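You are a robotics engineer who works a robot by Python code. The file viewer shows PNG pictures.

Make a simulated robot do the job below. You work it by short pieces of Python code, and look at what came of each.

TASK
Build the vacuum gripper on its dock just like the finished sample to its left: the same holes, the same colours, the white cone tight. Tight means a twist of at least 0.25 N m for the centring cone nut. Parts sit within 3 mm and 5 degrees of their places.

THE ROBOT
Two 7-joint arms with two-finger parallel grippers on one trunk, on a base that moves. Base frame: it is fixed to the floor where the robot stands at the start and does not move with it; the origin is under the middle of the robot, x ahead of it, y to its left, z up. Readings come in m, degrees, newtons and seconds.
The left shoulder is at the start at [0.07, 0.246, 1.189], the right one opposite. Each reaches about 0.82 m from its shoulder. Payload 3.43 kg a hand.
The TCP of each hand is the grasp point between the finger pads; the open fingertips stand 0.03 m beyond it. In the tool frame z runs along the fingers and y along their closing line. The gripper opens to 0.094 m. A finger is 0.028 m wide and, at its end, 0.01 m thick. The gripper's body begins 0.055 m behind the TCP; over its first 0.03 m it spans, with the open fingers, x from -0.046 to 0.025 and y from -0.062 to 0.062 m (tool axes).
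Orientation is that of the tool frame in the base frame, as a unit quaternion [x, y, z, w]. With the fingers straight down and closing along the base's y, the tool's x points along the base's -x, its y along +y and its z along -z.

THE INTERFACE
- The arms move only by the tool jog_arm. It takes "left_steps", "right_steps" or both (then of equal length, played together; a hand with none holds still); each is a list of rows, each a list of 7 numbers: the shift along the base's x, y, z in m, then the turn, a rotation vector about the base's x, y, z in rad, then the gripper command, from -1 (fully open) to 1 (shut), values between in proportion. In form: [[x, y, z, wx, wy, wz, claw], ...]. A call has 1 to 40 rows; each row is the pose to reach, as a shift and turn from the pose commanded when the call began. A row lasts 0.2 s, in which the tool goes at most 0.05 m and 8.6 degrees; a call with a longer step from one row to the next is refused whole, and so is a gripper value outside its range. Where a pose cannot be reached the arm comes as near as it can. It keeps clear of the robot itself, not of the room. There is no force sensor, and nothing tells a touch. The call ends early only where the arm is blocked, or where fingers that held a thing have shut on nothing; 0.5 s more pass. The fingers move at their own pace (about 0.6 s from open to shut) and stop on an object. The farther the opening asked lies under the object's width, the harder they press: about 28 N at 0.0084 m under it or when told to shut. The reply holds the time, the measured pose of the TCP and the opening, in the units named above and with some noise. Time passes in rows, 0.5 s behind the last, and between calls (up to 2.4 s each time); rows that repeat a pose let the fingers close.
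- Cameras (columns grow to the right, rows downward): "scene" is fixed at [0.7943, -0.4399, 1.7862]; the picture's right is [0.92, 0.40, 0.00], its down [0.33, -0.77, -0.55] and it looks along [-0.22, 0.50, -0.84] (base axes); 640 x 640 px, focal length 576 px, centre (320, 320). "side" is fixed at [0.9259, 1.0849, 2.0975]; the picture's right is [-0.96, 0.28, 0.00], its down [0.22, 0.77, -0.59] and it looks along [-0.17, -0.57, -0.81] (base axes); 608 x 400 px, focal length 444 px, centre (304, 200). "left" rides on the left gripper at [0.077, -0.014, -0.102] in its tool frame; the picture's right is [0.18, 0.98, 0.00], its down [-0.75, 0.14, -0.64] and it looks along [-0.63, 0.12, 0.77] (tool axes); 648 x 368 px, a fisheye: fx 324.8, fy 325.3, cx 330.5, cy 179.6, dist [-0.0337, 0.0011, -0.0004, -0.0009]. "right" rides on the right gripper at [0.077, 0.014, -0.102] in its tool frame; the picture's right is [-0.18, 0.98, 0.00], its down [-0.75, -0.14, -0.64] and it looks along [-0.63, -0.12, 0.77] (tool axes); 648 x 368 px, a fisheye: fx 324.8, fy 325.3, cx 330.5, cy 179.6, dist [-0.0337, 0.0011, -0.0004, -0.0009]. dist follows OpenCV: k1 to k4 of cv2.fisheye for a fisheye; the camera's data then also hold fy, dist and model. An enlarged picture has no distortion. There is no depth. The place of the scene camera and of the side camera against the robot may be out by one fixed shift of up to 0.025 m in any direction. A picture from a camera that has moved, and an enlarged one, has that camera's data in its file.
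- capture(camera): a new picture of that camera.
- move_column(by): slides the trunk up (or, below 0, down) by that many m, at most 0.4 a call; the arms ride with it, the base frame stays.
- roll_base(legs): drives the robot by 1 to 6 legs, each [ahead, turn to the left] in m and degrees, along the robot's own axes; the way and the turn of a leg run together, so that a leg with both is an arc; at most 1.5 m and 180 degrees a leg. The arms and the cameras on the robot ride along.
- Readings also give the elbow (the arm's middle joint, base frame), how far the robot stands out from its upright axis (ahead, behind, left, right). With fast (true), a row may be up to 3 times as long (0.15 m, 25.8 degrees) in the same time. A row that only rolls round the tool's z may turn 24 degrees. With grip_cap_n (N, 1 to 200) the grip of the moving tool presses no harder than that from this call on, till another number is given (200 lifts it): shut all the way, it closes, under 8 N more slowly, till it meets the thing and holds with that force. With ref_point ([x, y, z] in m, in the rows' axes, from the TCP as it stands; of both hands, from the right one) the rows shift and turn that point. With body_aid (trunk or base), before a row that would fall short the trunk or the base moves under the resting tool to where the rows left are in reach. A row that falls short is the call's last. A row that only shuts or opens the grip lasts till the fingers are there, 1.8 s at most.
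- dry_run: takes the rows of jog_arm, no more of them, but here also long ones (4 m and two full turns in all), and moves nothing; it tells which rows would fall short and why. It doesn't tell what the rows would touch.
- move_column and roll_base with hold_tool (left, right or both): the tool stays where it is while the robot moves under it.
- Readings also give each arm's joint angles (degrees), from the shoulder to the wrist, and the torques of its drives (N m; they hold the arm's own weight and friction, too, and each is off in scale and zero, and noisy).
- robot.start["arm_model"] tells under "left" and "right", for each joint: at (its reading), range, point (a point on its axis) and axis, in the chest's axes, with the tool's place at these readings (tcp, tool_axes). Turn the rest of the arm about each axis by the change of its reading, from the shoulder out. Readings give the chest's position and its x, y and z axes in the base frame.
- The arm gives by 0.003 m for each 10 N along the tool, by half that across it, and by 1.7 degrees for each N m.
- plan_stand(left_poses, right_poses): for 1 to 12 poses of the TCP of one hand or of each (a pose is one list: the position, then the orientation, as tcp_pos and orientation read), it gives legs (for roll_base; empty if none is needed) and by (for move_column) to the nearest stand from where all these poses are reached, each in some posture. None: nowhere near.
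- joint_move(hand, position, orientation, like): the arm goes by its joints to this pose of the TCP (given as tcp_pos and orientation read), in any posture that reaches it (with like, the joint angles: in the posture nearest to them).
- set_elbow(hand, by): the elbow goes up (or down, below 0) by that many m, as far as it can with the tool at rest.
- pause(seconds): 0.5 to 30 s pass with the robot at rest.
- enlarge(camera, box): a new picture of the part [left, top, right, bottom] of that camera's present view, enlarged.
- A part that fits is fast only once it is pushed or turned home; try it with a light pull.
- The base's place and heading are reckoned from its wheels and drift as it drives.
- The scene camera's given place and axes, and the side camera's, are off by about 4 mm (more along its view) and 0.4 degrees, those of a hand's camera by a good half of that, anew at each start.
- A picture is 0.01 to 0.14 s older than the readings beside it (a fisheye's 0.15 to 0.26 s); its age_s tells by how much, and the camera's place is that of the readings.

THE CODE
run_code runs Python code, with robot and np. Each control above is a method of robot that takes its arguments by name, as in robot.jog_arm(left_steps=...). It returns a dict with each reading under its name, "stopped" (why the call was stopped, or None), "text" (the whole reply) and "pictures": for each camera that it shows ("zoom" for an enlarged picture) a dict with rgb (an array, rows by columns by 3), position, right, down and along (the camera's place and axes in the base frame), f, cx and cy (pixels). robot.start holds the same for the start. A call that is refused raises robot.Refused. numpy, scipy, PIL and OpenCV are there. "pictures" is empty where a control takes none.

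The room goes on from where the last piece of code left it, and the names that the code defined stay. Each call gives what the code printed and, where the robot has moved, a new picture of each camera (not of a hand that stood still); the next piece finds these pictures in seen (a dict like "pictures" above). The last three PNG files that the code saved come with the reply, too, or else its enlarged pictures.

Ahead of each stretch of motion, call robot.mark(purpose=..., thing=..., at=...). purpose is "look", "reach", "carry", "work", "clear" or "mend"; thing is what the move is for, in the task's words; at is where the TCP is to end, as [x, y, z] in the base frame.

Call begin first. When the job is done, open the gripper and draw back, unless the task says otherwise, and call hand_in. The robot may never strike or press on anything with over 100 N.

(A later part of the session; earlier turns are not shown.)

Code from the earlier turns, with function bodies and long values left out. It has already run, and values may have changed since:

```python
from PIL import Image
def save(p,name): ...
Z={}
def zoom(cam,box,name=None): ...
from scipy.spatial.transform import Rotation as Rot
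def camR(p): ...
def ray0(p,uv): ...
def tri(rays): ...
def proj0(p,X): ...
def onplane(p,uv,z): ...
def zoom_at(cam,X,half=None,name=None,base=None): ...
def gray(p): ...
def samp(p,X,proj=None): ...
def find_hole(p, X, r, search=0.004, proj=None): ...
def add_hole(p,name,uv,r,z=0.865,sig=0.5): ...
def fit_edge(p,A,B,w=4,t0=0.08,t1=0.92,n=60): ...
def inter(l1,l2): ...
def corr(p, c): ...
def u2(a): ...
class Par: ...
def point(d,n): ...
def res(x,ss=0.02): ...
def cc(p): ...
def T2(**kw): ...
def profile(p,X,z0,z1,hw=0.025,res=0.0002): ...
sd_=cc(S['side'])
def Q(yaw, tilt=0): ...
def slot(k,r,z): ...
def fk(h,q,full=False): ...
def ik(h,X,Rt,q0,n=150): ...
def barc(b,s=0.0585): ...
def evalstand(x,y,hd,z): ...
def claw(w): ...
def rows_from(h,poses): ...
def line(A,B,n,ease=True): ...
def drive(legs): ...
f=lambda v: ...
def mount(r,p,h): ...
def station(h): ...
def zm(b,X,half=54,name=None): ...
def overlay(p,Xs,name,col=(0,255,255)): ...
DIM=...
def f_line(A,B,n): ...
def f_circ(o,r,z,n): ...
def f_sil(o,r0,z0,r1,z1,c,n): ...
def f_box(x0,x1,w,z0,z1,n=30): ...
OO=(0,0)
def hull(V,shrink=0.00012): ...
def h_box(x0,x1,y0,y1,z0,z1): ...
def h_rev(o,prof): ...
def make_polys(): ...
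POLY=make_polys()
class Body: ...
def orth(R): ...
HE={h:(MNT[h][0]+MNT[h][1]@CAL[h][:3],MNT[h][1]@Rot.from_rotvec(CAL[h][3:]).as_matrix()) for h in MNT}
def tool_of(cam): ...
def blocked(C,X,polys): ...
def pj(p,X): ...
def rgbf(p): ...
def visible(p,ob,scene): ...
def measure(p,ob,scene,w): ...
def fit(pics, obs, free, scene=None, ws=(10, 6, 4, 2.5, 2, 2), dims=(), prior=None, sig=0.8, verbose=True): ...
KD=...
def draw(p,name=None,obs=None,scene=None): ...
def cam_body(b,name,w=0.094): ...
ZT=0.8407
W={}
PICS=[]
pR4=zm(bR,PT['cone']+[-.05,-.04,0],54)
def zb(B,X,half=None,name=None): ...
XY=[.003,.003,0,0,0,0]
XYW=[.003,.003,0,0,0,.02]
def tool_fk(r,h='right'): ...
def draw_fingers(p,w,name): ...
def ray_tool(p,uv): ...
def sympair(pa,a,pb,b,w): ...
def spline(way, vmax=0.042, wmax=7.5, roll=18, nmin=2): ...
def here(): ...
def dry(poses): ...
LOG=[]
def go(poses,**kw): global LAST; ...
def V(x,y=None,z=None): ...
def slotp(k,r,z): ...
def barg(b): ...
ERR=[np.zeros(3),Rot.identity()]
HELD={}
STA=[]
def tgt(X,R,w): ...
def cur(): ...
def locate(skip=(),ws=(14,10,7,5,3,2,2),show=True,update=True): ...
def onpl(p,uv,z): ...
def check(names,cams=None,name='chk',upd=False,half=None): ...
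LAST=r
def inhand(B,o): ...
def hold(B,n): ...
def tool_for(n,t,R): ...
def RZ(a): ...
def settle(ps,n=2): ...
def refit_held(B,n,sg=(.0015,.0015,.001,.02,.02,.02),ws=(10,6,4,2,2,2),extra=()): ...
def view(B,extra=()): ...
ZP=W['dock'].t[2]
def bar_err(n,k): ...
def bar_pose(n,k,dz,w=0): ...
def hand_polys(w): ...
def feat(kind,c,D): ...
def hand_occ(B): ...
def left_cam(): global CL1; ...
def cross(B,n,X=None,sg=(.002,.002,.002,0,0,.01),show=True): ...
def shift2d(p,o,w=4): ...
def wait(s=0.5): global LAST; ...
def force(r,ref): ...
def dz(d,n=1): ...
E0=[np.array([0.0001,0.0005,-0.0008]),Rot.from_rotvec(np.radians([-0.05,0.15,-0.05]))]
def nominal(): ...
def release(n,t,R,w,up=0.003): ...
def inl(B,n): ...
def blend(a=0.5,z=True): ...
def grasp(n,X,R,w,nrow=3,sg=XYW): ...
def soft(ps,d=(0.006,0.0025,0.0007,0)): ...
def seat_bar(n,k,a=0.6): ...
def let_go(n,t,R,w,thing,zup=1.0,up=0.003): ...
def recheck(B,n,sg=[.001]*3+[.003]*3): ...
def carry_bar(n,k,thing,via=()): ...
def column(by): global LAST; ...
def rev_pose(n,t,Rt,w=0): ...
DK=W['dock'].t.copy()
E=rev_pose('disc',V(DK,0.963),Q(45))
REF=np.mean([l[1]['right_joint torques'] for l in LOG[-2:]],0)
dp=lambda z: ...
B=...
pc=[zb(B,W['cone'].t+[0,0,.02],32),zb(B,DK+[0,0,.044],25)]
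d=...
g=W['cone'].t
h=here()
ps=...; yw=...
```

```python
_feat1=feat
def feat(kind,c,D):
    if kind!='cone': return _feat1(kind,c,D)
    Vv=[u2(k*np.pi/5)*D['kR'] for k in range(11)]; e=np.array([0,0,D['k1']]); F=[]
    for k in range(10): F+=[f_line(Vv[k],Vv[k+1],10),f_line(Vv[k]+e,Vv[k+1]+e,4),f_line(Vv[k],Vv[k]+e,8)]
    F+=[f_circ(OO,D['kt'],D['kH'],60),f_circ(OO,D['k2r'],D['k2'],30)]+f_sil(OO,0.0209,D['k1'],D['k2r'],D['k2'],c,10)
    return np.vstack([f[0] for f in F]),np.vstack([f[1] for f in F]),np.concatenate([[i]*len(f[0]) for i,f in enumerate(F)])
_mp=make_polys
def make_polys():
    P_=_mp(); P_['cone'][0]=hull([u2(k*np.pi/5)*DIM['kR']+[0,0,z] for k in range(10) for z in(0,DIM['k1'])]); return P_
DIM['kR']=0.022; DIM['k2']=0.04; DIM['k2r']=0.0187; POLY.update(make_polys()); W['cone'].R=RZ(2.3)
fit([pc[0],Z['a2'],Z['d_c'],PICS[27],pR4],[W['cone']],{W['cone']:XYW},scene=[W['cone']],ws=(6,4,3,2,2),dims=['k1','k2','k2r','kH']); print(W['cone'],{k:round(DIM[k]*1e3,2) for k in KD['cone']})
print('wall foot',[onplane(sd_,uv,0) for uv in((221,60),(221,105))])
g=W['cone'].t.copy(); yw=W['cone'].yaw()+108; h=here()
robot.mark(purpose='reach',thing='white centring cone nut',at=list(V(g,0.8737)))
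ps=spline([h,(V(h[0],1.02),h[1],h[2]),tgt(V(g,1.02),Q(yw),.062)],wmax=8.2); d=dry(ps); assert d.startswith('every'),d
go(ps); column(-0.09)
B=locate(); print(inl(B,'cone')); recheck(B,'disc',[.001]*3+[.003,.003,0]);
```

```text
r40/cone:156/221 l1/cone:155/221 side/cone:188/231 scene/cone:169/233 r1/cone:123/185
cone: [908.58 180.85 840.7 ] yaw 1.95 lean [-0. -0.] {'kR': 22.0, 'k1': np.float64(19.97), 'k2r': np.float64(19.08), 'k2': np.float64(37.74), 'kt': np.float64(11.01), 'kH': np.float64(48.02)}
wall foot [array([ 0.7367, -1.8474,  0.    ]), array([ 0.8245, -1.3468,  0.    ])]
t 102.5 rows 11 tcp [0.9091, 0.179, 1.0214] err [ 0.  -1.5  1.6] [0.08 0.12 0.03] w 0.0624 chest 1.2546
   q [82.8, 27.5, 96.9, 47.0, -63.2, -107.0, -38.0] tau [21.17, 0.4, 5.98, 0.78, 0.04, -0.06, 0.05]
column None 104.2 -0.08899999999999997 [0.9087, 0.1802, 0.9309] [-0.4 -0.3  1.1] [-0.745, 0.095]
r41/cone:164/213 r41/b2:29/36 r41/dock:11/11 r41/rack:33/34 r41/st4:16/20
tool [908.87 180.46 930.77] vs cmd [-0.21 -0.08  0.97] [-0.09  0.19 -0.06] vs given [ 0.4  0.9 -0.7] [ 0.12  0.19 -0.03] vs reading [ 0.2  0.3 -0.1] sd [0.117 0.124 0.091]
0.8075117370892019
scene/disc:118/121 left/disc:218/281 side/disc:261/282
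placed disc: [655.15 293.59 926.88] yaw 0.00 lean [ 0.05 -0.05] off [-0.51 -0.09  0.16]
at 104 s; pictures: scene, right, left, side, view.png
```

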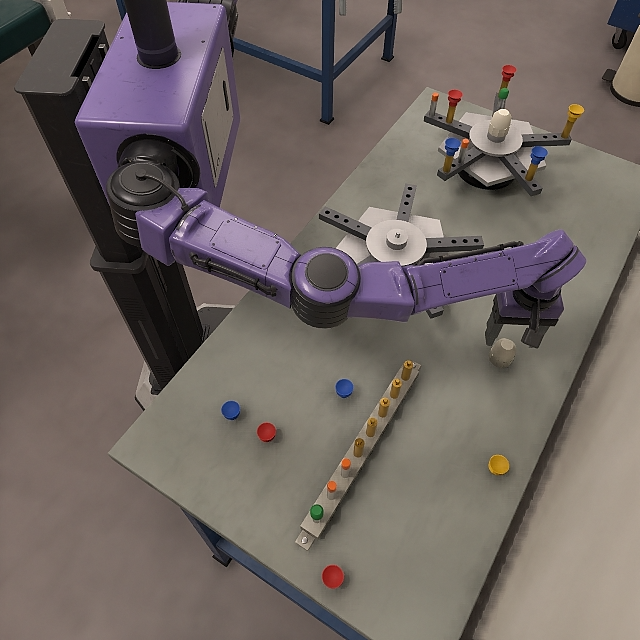

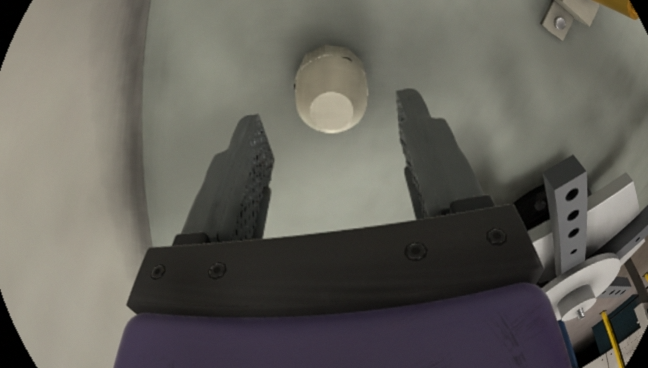

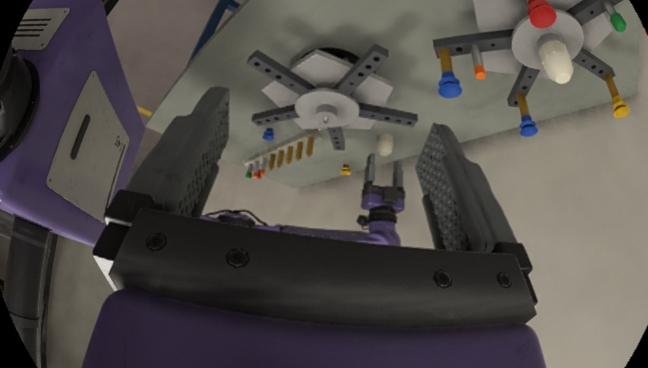

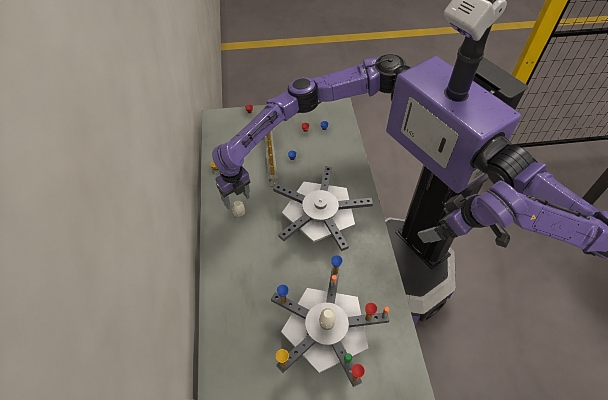

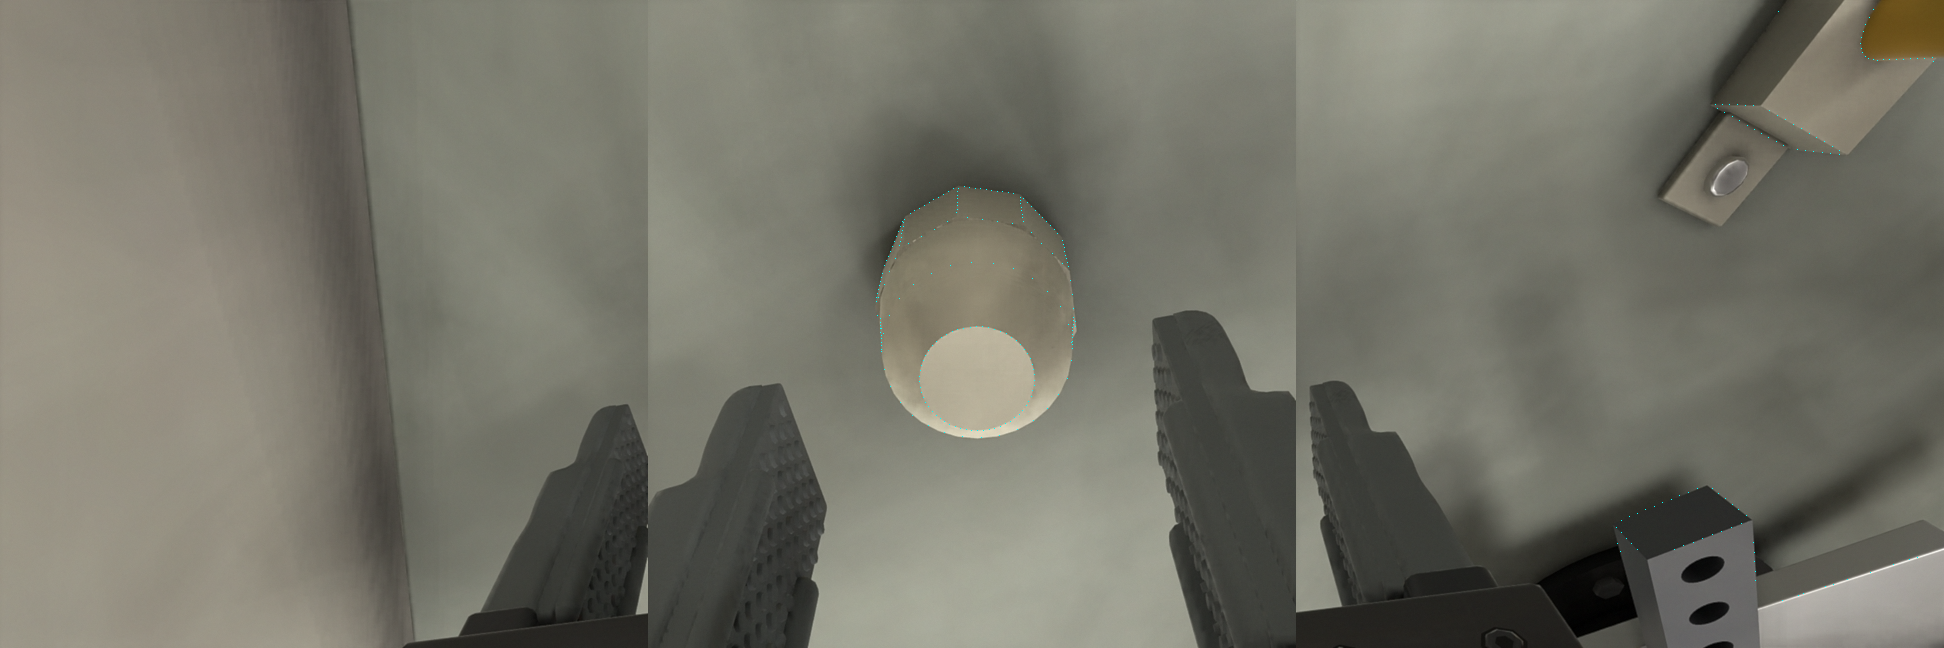

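```python
blend(0.5,False)
B=grasp('cone',V(g,0.873),Q(yw),.062,nrow=4,sg=XYW)
assert 0.039<LAST['right_width']<0.044 and inl(B,'cone')>0.55
nominal(); h=here(); Y0=268
E=rev_pose('cone',V(DK,0.9632),Q(Y0))
ps=soft(spline([h,tgt(V(g,0.90),Q(yw),0),tgt(V(g+[-.02,.008,0],1.0),Q(yw+30),0),tgt(V(0.76,0.245,1.025),Q(200),0),(V(E[0],1.022),E[1],1.),E],vmax=0.04,wmax=8.2))
d=dry(ps); print(d); assert d.startswith('every'),d
robot.mark(purpose='carry',thing='white centring cone nut onto the stud',at=list(E[0]-[0,0,.004]))
go(ps); wait(); print([l for l in LAST['text'].split('\n') if 'allow' in l],[l for l in LOG[-2][1]['text'].split('\n') if 'allow' in l])
B=locate(show=False); print(inl(B,'cone')); print(W['cone'],(W['cone'].t-DK)*1e3); cross(B,'cone',sg=(.002,.002,.002,.003,.003,.01)); view(B)
```

```text
t 106.6 rows 8 tcp [0.9102, 0.1805, 0.8737] err [ 1.3 -0.2  0.9] [-0.26  0.2  -0.02] w 0.0423 chest 1.1656
   q [78.2, 24.8, 95.5, 42.2, -67.4, -99.3, -43.5] tau [21.98, 0.4, 5.88, 0.66, 0.02, -0.09, -0.04]

tool [908.65 180.54 872.86] vs cmd [-0.28 -0.2   0.06] [-0.18  0.16 -0.01] vs given [-0.1 -0.  -0.1] [ 0.18 -0.01 -0.01] vs reading [-1.5  0.  -0.8] sd [1.5 1.5 1.5]
moved [ 0.02 -0.    0.  ] in hand (array([-0.3238, -0.2272, 31.908 ]), array([  0.1323,   0.1403, 107.8668])) inl 0.8106508875739645
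every row is in reach
t 112.1 rows 26 tcp [0.6581, 0.2934, 0.9946] err [ 1.8 -0.2 -0.3] [-0.06 -0.07 -0.08] w 0.0423 chest 1.1641
   q [70.8, 31.3, 114.3, 106.2, -50.6, -137.4, -127.8] tau [15.91, -0.68, 8.36, 1.56, -0.11, 0.08, -0.03]
t 112.6 [0.658, 0.2936, 0.9945] tau [16.01, -0.43, 8.26, 2.02, -0.02, -0.04, -0.01]
[] ["right joints allow a turn about the tool's z of: [360.0, -60.0]"]
r43/b0:45/45 r43/b4:208/210 r43/dock:64/83 r43/disc:177/203 r43/b1:19/21 r43/b3:148/169 r43/b2:70/76
tool [656.32 296.08 994.53] vs cmd [-0.    2.46 -0.38] [ 0.14 -0.09 -0.12] vs given [ 0.7  2.6 -0.3] [ 0.11 -0.06 -0.01] vs reading [-1.7  2.5  0. ] sd [0.065 0.082 0.042]
0.863905325443787
cone: [656.27 295.87 962.62] yaw 159.99 lean [-0.21 -0.06] [ 0.6108  2.1935 51.893 ]
scene/cone:24/26 left/cone:108/147 side/cone:8/8
others minus hand camera [-0.04  0.14  0.03] [0.03 0.03 0.07] sd [0.06 0.07 0.04]
at 113 s; pictures: scene, right, side, cross.png, view.png
```

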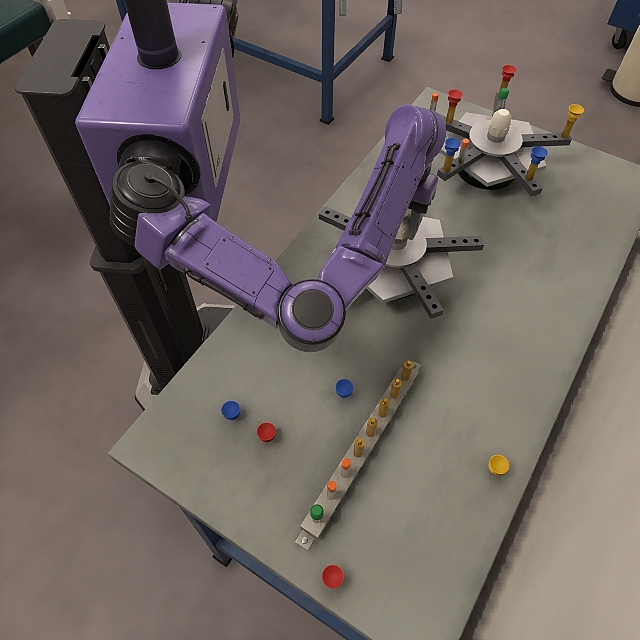

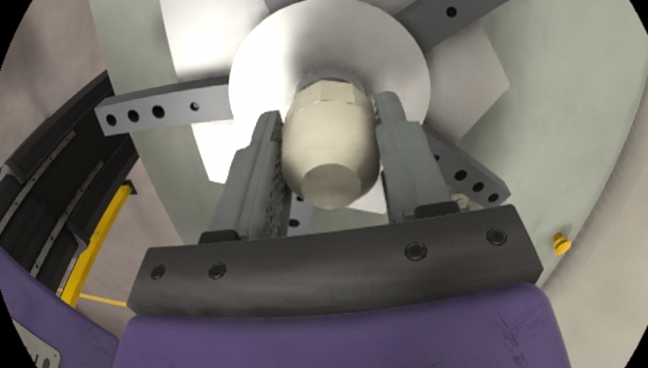

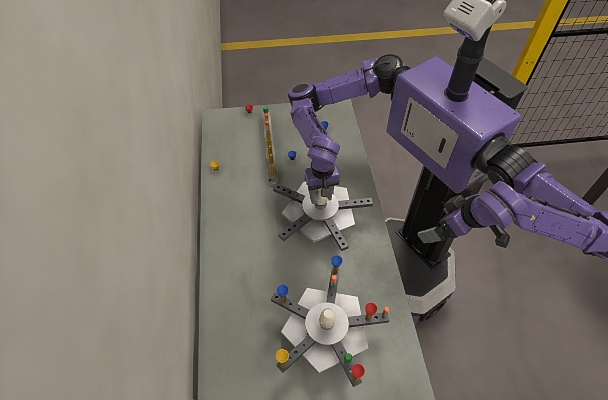

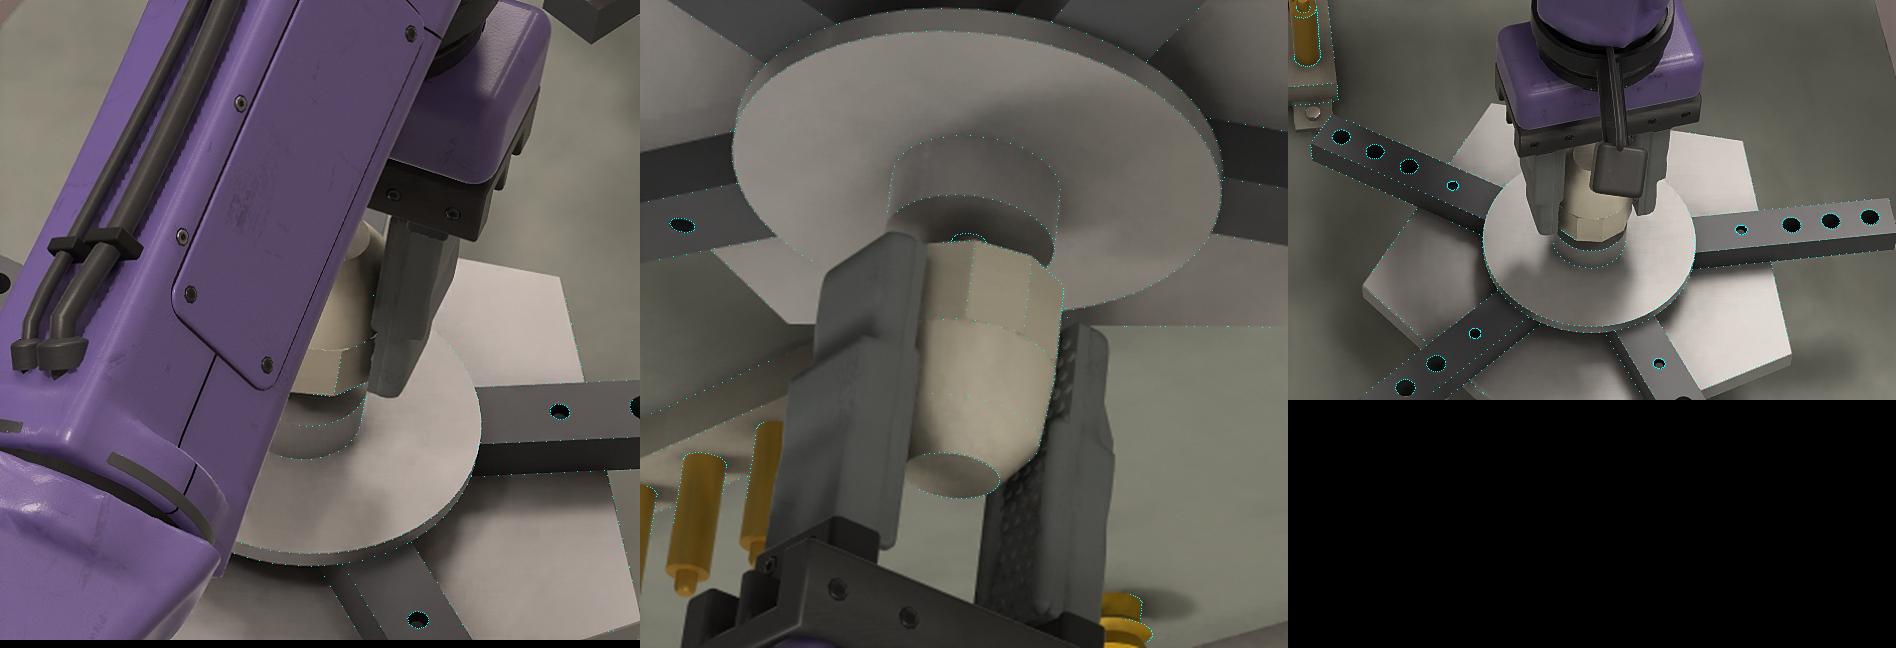

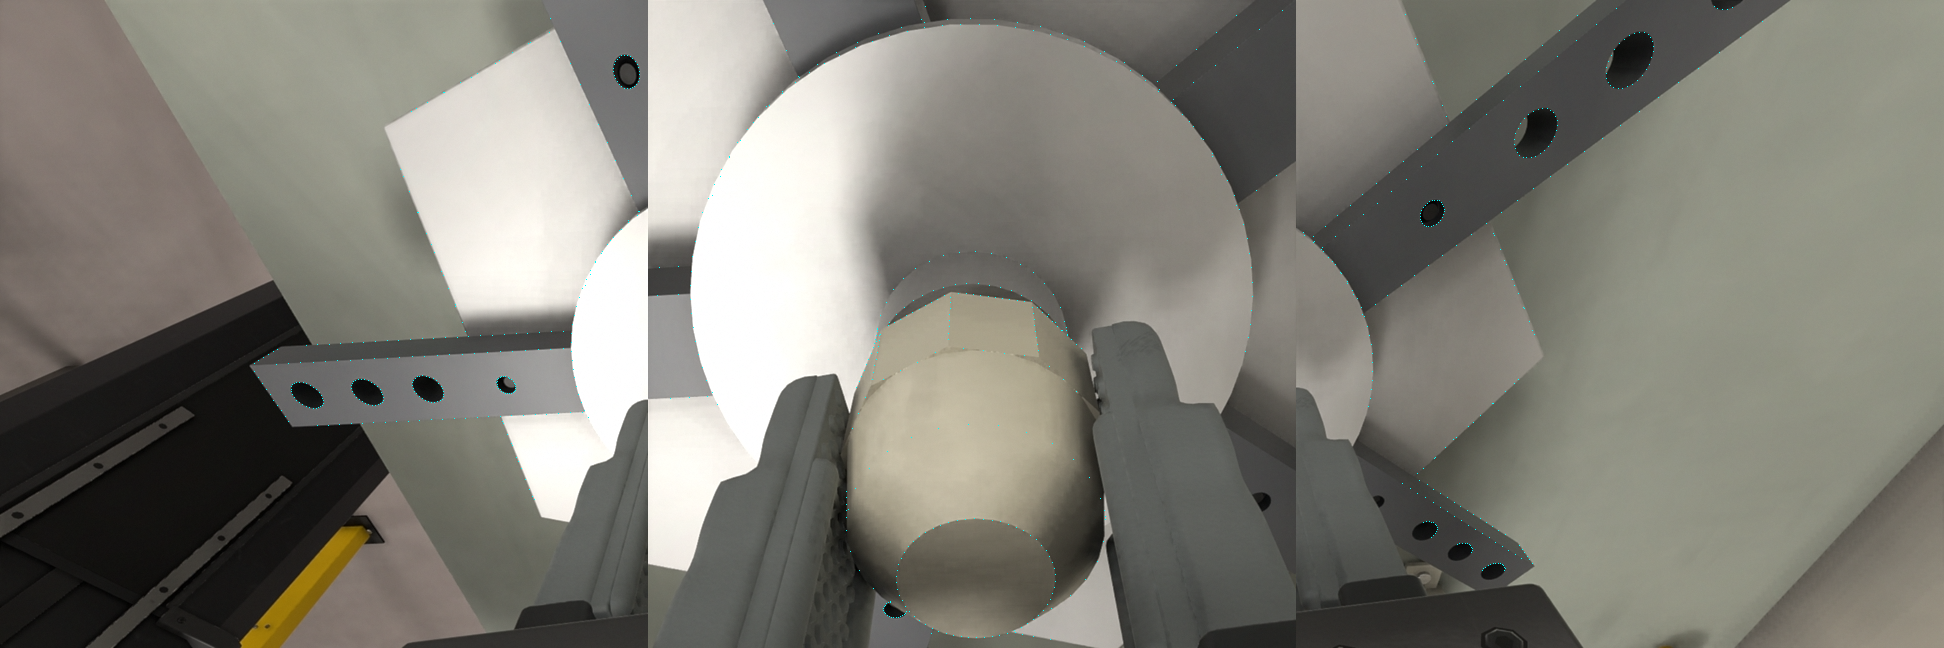

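```python
use='r5 r7 r10 r11 r12 r16 r17 r18 r21 r22 r23 r26 r27 r28 r31 r32 r33 r36 r37 r38 r41 r43'.split()
A_=[];b_=[];b2=[];b3=[]
for s_ in STA:
    if s_.name in use:
        t,R=tool_of(s_); (X,Rc,c),r=s_.log; A_.append(np.hstack([np.eye(2),R[:2,:2]])); b_.append((t-X)[:2]); b2.append((t-r['right_tcp_pos'])[:2]); b3.append((Rot.from_matrix(R)*Rc.inv()).as_rotvec()[:2])
A_=np.vstack(A_)
for b in(b_,b2,b3):
    b=np.concatenate(b); x=np.linalg.lstsq(A_,b,rcond=None)[0]; print(x*1e3,(A_@x-b).std()*1e3)
print([(l[1]['time_s'],l[1]['right_elbow'][2]) for l in LOG[::4]]); print(LAST['right_elbow'])
```

```text
[ 0.4952  0.9651  1.1974 -0.0152] 0.8198477129961076
[-0.5269  1.3435  1.0979  0.491 ] 0.7306173882053112
[ 0.9155  1.1469 -1.264   1.3111] 2.4468269872208315
[(13.4, 1.2104), (21.0, 1.2808), (23.5, 1.2809), (26.9, 1.2732), (31.7, 1.2009), (38.6, 1.2349), (47.6, 1.2065), (54.9, 1.2578), (66.5, 1.3053), (70.1, 1.2966), (82.3, 1.2072), (85.9, 1.1999), (95.7, 1.2466), (102.5, 1.2262), (112.6, 1.0908)]
[0.6163, -0.0296, 1.0908]
at 113 s; pictures: none, as the robot has not moved
```

```python
HE['right']=(HE['right'][0]+[0.00115,0.0001,0],HE['right'][1]); E0[0]=np.array([0.0005,0.001,0.0]); E0[1]=Rot.from_rotvec([0.0009,0.0011,0])
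B=locate(show=False); print(inhand(B,W['cone']))
REF=np.mean([l[1]['right_joint torques'] for l in LOG[-2:]],0); blend(0.7); EC=list(ERR)
DKs=DK+[-0.00015,0,0]
cp=lambda z,y:rev_pose('cone',V(DKs,z),Q(y))
go([cp(z,Y0) for z in(0.9618,0.9605,0.959,0.9575,0.956)]); wait()
B=locate(show=False,update=False); print(W['cone'],(W['cone'].t-DKs)*1e3,force(LAST,REF),inl(B,'cone')); cross(B,'cone',sg=(.002,.002,.002,.003,.003,.01));
```

```text
r44/b0:45/45 r44/b4:209/210 r44/dock:65/83 r44/disc:182/207 r44/b1:20/21 r44/b3:143/169 r44/b2:91/97
tool [656.17 294.94 994.52] vs cmd [-0.15  1.32 -0.39] [ 0.14 -0.09 -0.12] vs given [ 0.7  2.6 -0.3] [ 0.11 -0.06 -0.01] vs reading [-1.8  1.3  0. ] sd [0.064 0.076 0.042]
(array([ 0.8262, -0.1272, 31.908 ]), array([  0.1323,   0.1403, 107.8668]))
t 113.8 rows 5 tcp [0.6565, 0.2916, 0.9912] err [1. 0. 3.] [-0.03 -0.23 -0.19] w 0.0423 chest 1.1641
   q [69.9, 31.8, 114.4, 107.1, -51.6, -136.9, -128.1] tau [14.78, 0.07, 7.87, 2.53, 0.17, 0.21, -0.05]
t 114.3 [0.6565, 0.2916, 0.9912] tau [15.0, -0.09, 7.56, 2.26, 0.3, 0.12, -0.04]
r45/b0:42/42 r45/b4:207/208 r45/dock:70/81 r45/disc:188/211 r45/b1:24/27 r45/b3:133/157 r45/b2:89/95
tool [654.85 292.22 989.6 ] vs cmd [-0.64  0.67  1.42] [ 0.21 -0.33 -0.24] vs given [-0.2  1.7 -0.4] [ 0.08  0.02 -0.  ] vs reading [-1.7  0.6 -1.6] sd [0.06  0.073 0.04 ]
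cone: [654.99 293.18 957.69] yaw 159.97 lean [-0.29 -0.1 ] [-0.5173 -0.4959 46.9652] [2.4 2.9 0.6] 0.8764705882352941
scene/cone:23/25 left/cone:115/149 side/cone:9/9
others minus hand camera [-0.06  0.13  0.03] [0.01 0.05 0.05] sd [0.06 0.07 0.04]
at 114 s; pictures: scene, right, side, cross.png
```

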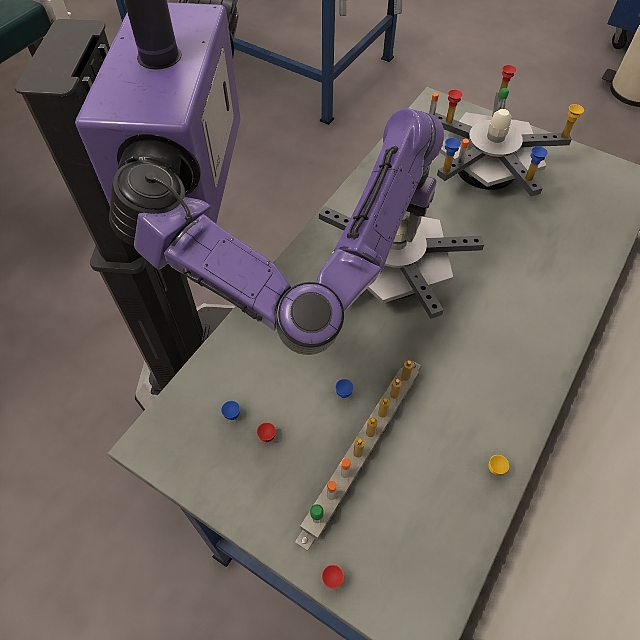

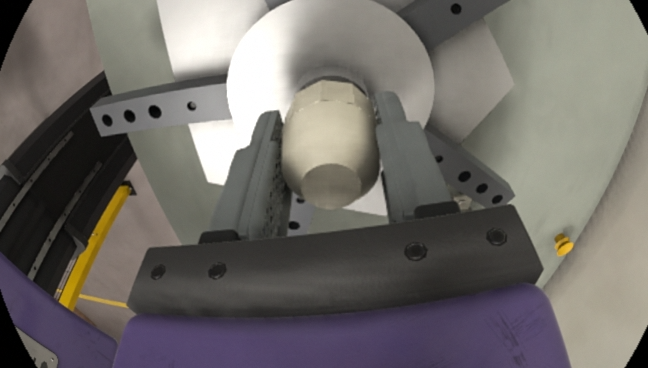

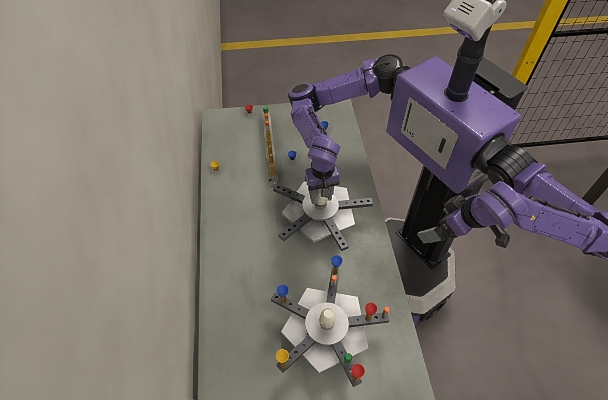

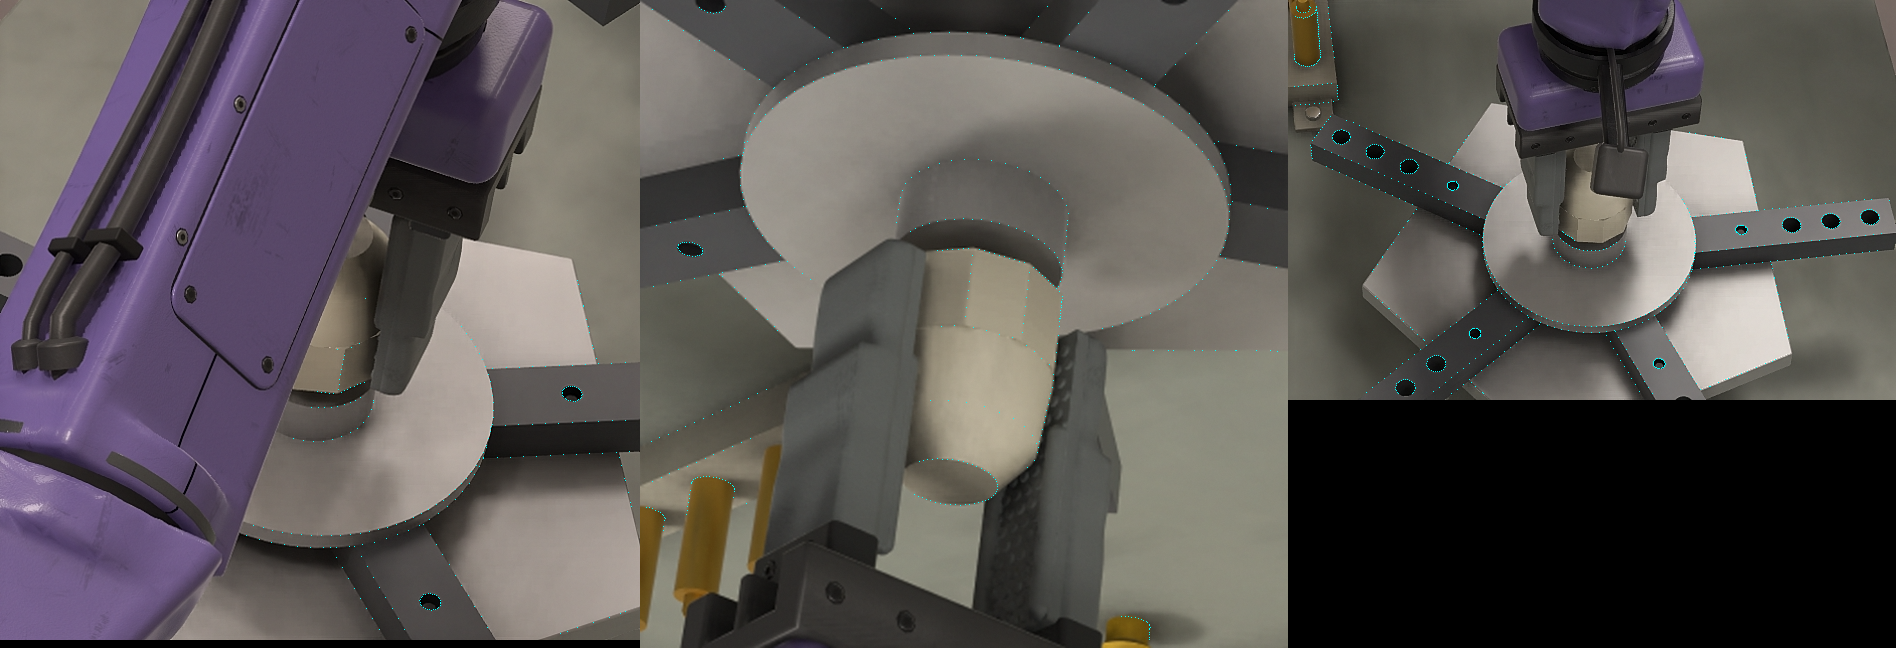

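```python
ERR[0]=ERR[0]-[0.0008,0.0006,0]; ERR[1]=Rot.from_rotvec(np.radians([0.12,-0.08,-0.1]))
go([cp(z,Y0) for z in(0.955,0.954)])
B=locate(show=False,update=False); print(W['cone'],(W['cone'].t-DKs)*1e3,force(LAST,REF),inl(B,'cone'))
z0=W['cone'].t[2]
if z0>0.9553:
    robot.mark(purpose='work',thing='white centring cone nut: screw it down',at=list(cp(0.9487,0)[0]))
    try: go([cp(0.954,Y0-a) for a in(10,28,46,64,80,90)])
    except robot.Refused as e: print('refused',e); go([cp(0.954,Y0-a) for a in np.linspace(0,90,12)[1:]])
    B=locate(show=False,update=False); print(W['cone'],(W['cone'].t-DKs)*1e3,force(LAST,REF),inl(B,'cone'))
view(B)
```

```text
t 114.9 rows 2 tcp [0.6569, 0.2919, 0.9879] err [ 0.6 -0.3  1.7] [-0.1  -0.18 -0.37] w 0.0423 chest 1.1641
   q [69.6, 31.7, 114.4, 106.7, -52.0, -136.8, -128.5] tau [15.65, -0.3, 8.72, 2.12, -0.1, 0.05, -0.03]
r46/b0:42/42 r46/b4:203/208 r46/dock:65/81 r46/disc:186/208 r46/b1:29/31 r46/b3:134/157 r46/b2:82/89
tool [654.95 292.39 988.87] vs cmd [-1.33  0.24  2.69] [ 0.21 -0.32 -0.24] vs given [-0.9  1.1  2.3] [ 0.17 -0.16  0.07] vs reading [-1.9  0.5  1. ] sd [0.06  0.072 0.04 ]
cone: [655.06 293.35 956.96] yaw 160.00 lean [-0.24 -0.09] [-0.4425 -0.3289 46.2378] [ 0.8  1.2 -0.7] 0.8705882352941177
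t 116.5 rows 6 tcp [0.6557, 0.2924, 0.9849] err [ 0.3 -0.6 -1.3] [ 0.03  0.17 -0.05] w 0.0423 chest 1.1656
   q [83.2, 34.8, 99.1, 106.3, -53.3, -119.5, -48.0] tau [17.4, -0.58, 9.74, 0.78, 0.11, 0.46, 0.05]
r47/b0:203/205 r47/b3:72/81 r47/dock:75/77 r47/disc:161/189 r47/b1:188/192 r47/b2:68/78 r47/b4:10/18
tool [654.86 293.56 985.44] vs cmd [-0.49  0.52 -0.73] [-0.01  0.06  1.99] vs given [0.3 3.3 0.5] [-0.06  0.1   1.96] vs reading [-0.8  1.2  0.5] sd [0.071 0.055 0.051]
cone: [655.69 293.54 953.54] yaw 72.23 lean [0.14 0.13] [ 0.1824 -0.1425 42.8099] [-2.2 -2.2 -2.3] 0.7823529411764706
at 116 s; pictures: scene, right, side, view.png
```

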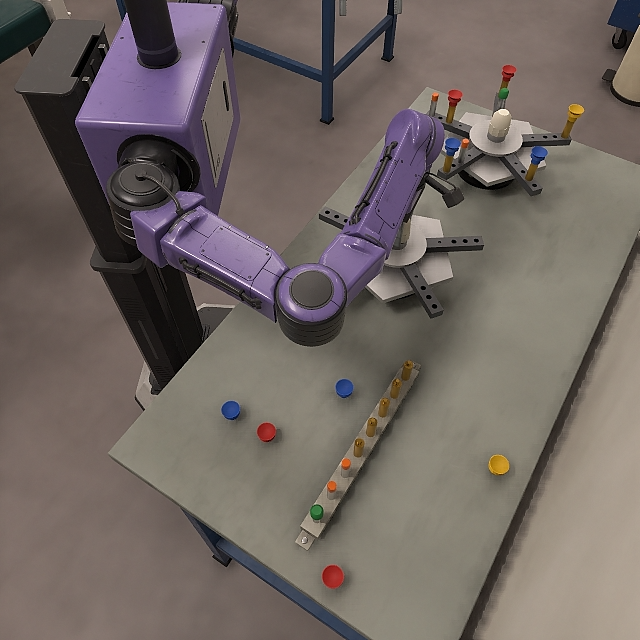

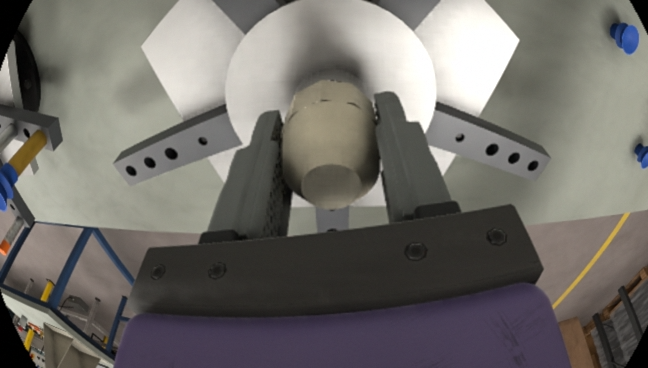

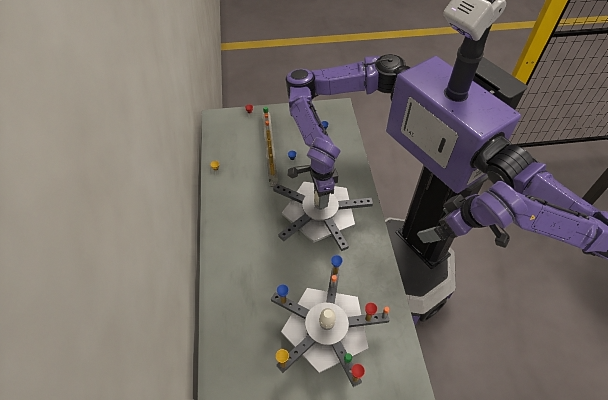

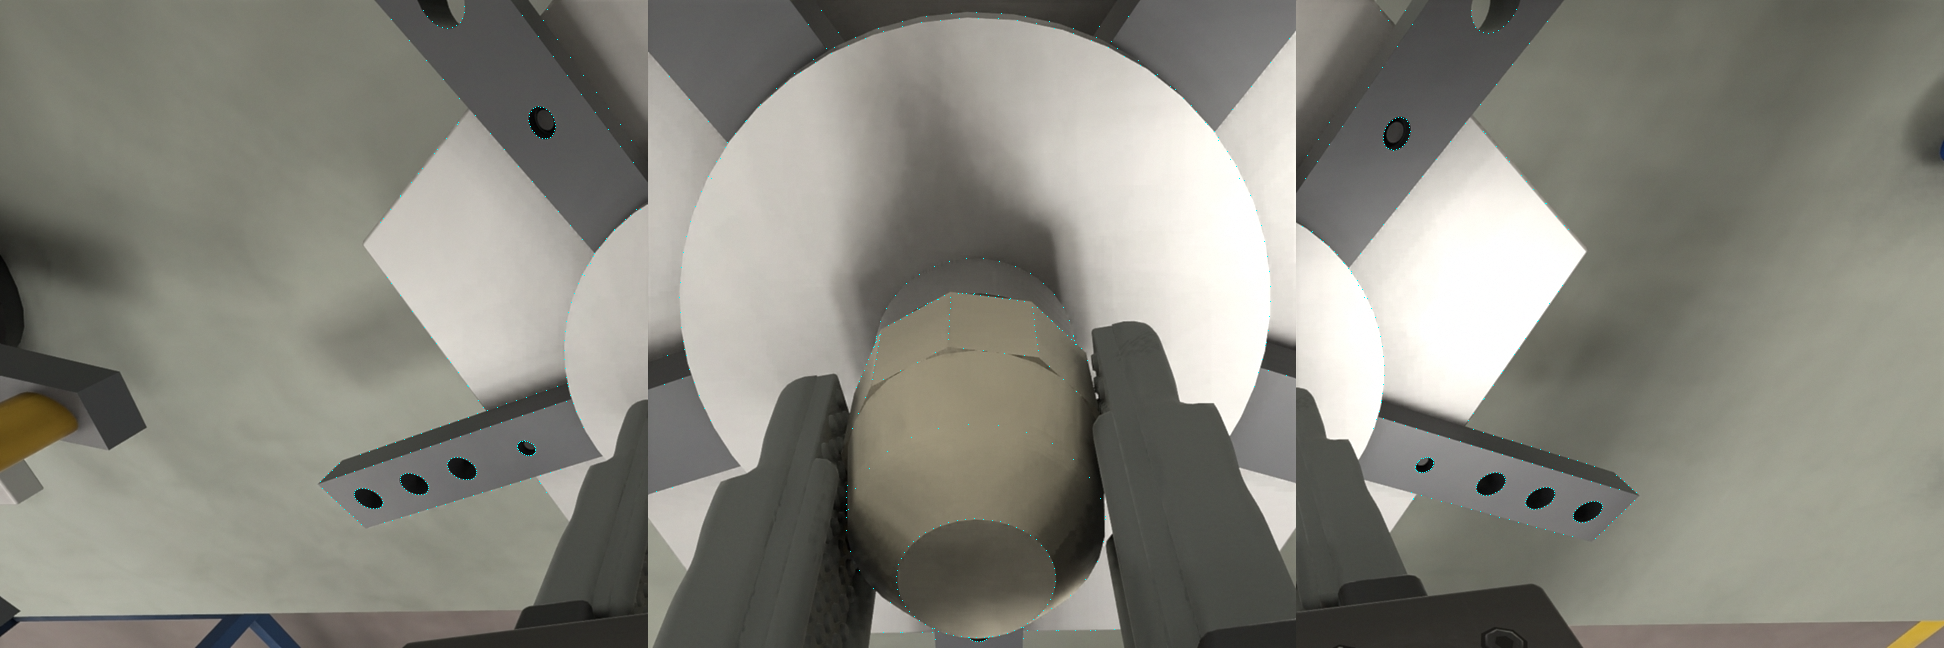

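```python
def cone_state(w=True):
    if w: wait()
    B=locate(show=False,update=False,ws=(25,16,10,6,3,2,2)); i=inl(B,'cone')
    print(W['cone'],'gap',round((W['cone'].t[2]-ZP-0.038)*1e3,2),'tau7',LAST['right_joint torques'][6],'inl',round(i,2),'elbow',LAST['right_elbow']); return B
go([cp(z,Y0-a) for z,a in zip((.953,.952,.9515,.951,.951,.951),(100,118,136,154,170,180))])
B=cone_state(); view(B)
```

```text
t 118.1 rows 6 tcp [0.658, 0.2922, 0.986] err [ 1.8 -1.8  2.8] [ 0.18 -0.13  0.12] w 0.0423 chest 1.1646
   q [97.1, 35.1, 84.1, 106.1, -51.7, -104.9, 33.9] tau [15.02, -0.44, 8.04, -0.28, 0.22, 0.34, 0.02]
t 118.6 [0.658, 0.2922, 0.986] tau [14.86, -0.39, 7.77, -0.16, 0.14, 0.18, 0.04]
r48/b2:167/183 r48/b3:110/123 r48/dock:71/82 r48/disc:172/199 r48/b0:31/31 r48/b1:23/23 r48/b4:207/207
tool [655.68 294.37 985.08] vs cmd [-0.55  0.41  1.9 ] [0.17 0.02 0.09] vs given [-1.5 -0.2 -0.2] [ 0.06 -0.01  0.03] vs reading [-2.3  2.2 -0.9] sd [0.054 0.059 0.031]
cone: [655.65 293.5  953.17] yaw -19.68 lean [ 0.1  -0.05] gap 4.45 tau7 0.04 inl 0.84 elbow [0.6226, -0.0422, 1.1927]
at 119 s; pictures: scene, right, side, view.png
```

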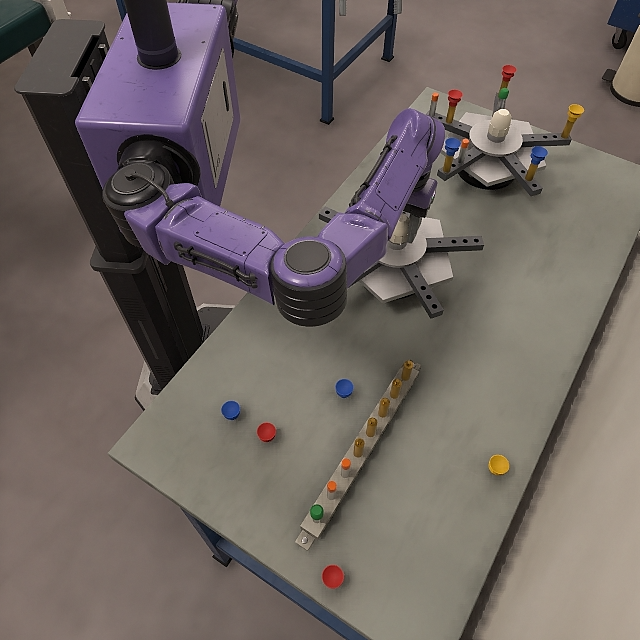

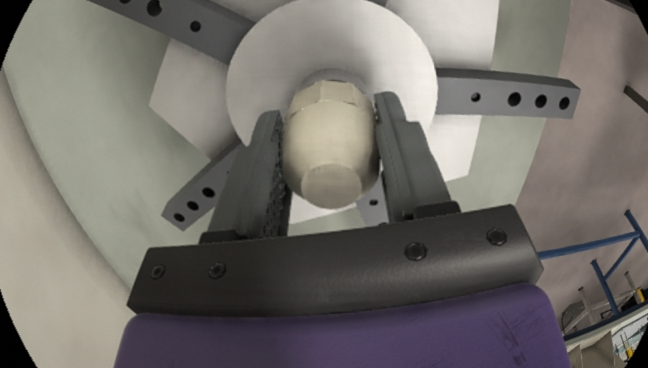

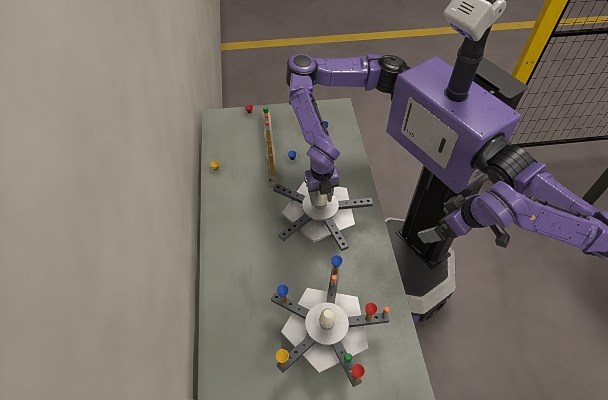

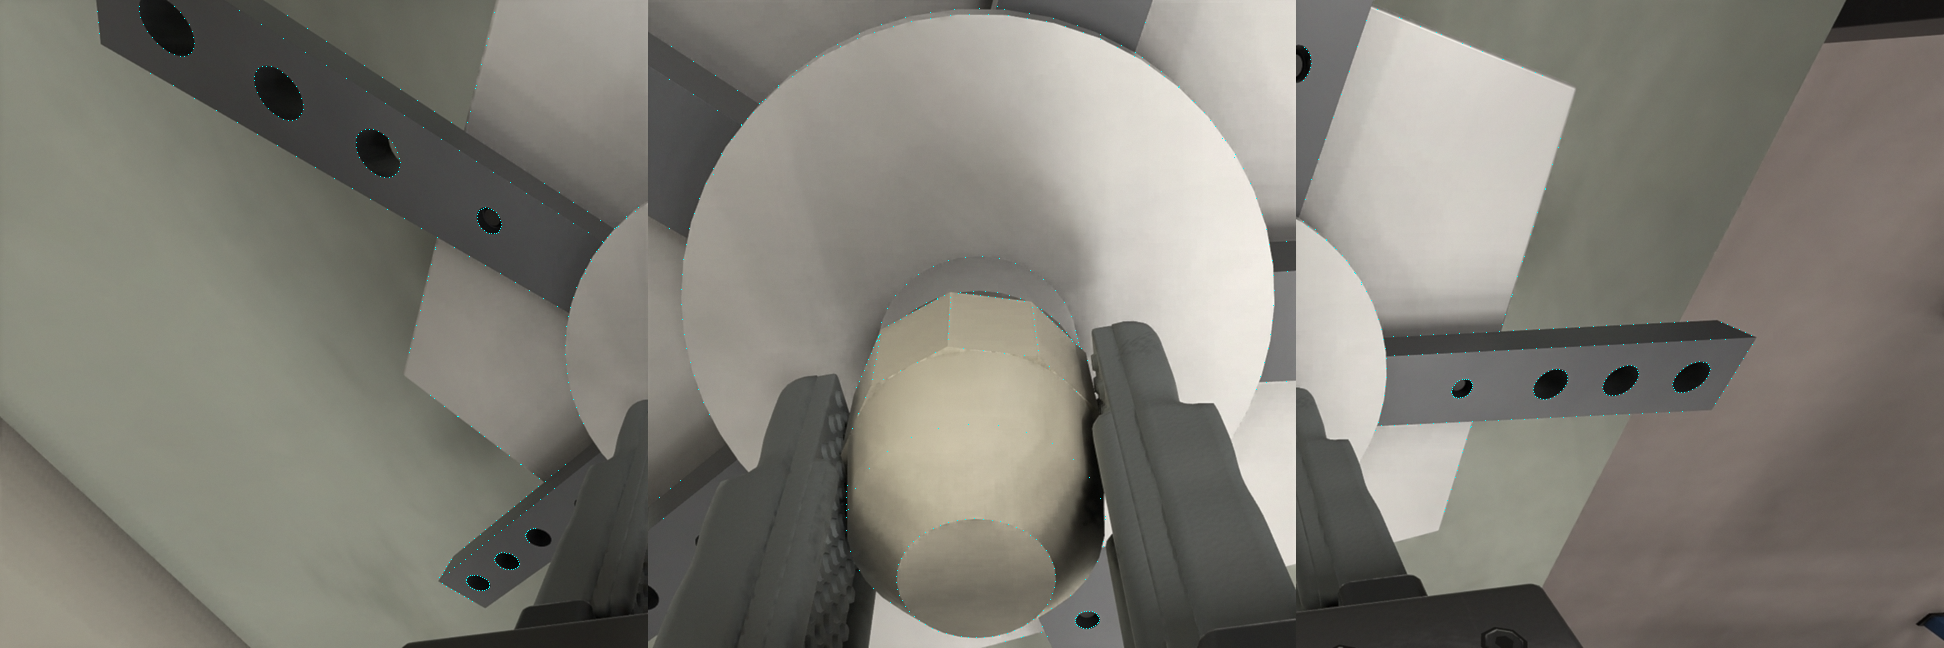

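```python
def angles(a0,a1,vmax=23):
    D_=abs(a1-a0); n=int(np.ceil(D_/vmax+1)); w=np.ones(n); w[0]=w[-1]=0.5
    return a0+(a1-a0)*np.cumsum(w)/w.sum()
ps=[cp(0.9512,a) for a in angles(88,-48)]; d=dry(ps); assert d.startswith('every'),d
go(ps); B=cone_state(); view(B); print([l for l in LOG[-2][1]['text'].split('\n') if 'allow' in l])
```

```text
t 120.5 rows 7 tcp [0.6571, 0.2914, 0.9845] err [ 0.2 -1.   1.1] [ 0.18 -0.06 -0.  ] w 0.0423 chest 1.1651
   q [118.8, 29.6, 60.0, 106.5, -45.3, -82.8, 156.8] tau [15.96, -0.25, 7.02, -2.77, 0.05, 0.13, 0.09]
t 121.0 [0.6571, 0.2914, 0.9845] tau [15.14, 0.17, 7.68, -2.78, -0.01, 0.01, -0.04]
r49/b1:186/186 r49/b4:127/134 r49/dock:67/77 r49/disc:184/200 r49/b0:49/49 r49/b2:35/37 r49/b3:191/206
tool [656.29 292.78 984.66] vs cmd [-0.62  0.36  1.28] [ 0.28 -0.15  0.07] vs given [-1.3  1.9  0. ] [ 0.06 -0.04 -0.03] vs reading [-0.8  1.4  0.2] sd [0.062 0.057 0.043]
cone: [655.68 293.5  952.76] yaw -155.70 lean [-0.07 -0.16] gap 4.03 tau7 -0.04 inl 0.83 elbow [0.6032, -0.0227, 1.2788]
["right joints allow a turn about the tool's z of: [70.0, -360.0]"]
at 121 s; pictures: scene, right, side, view.png
```

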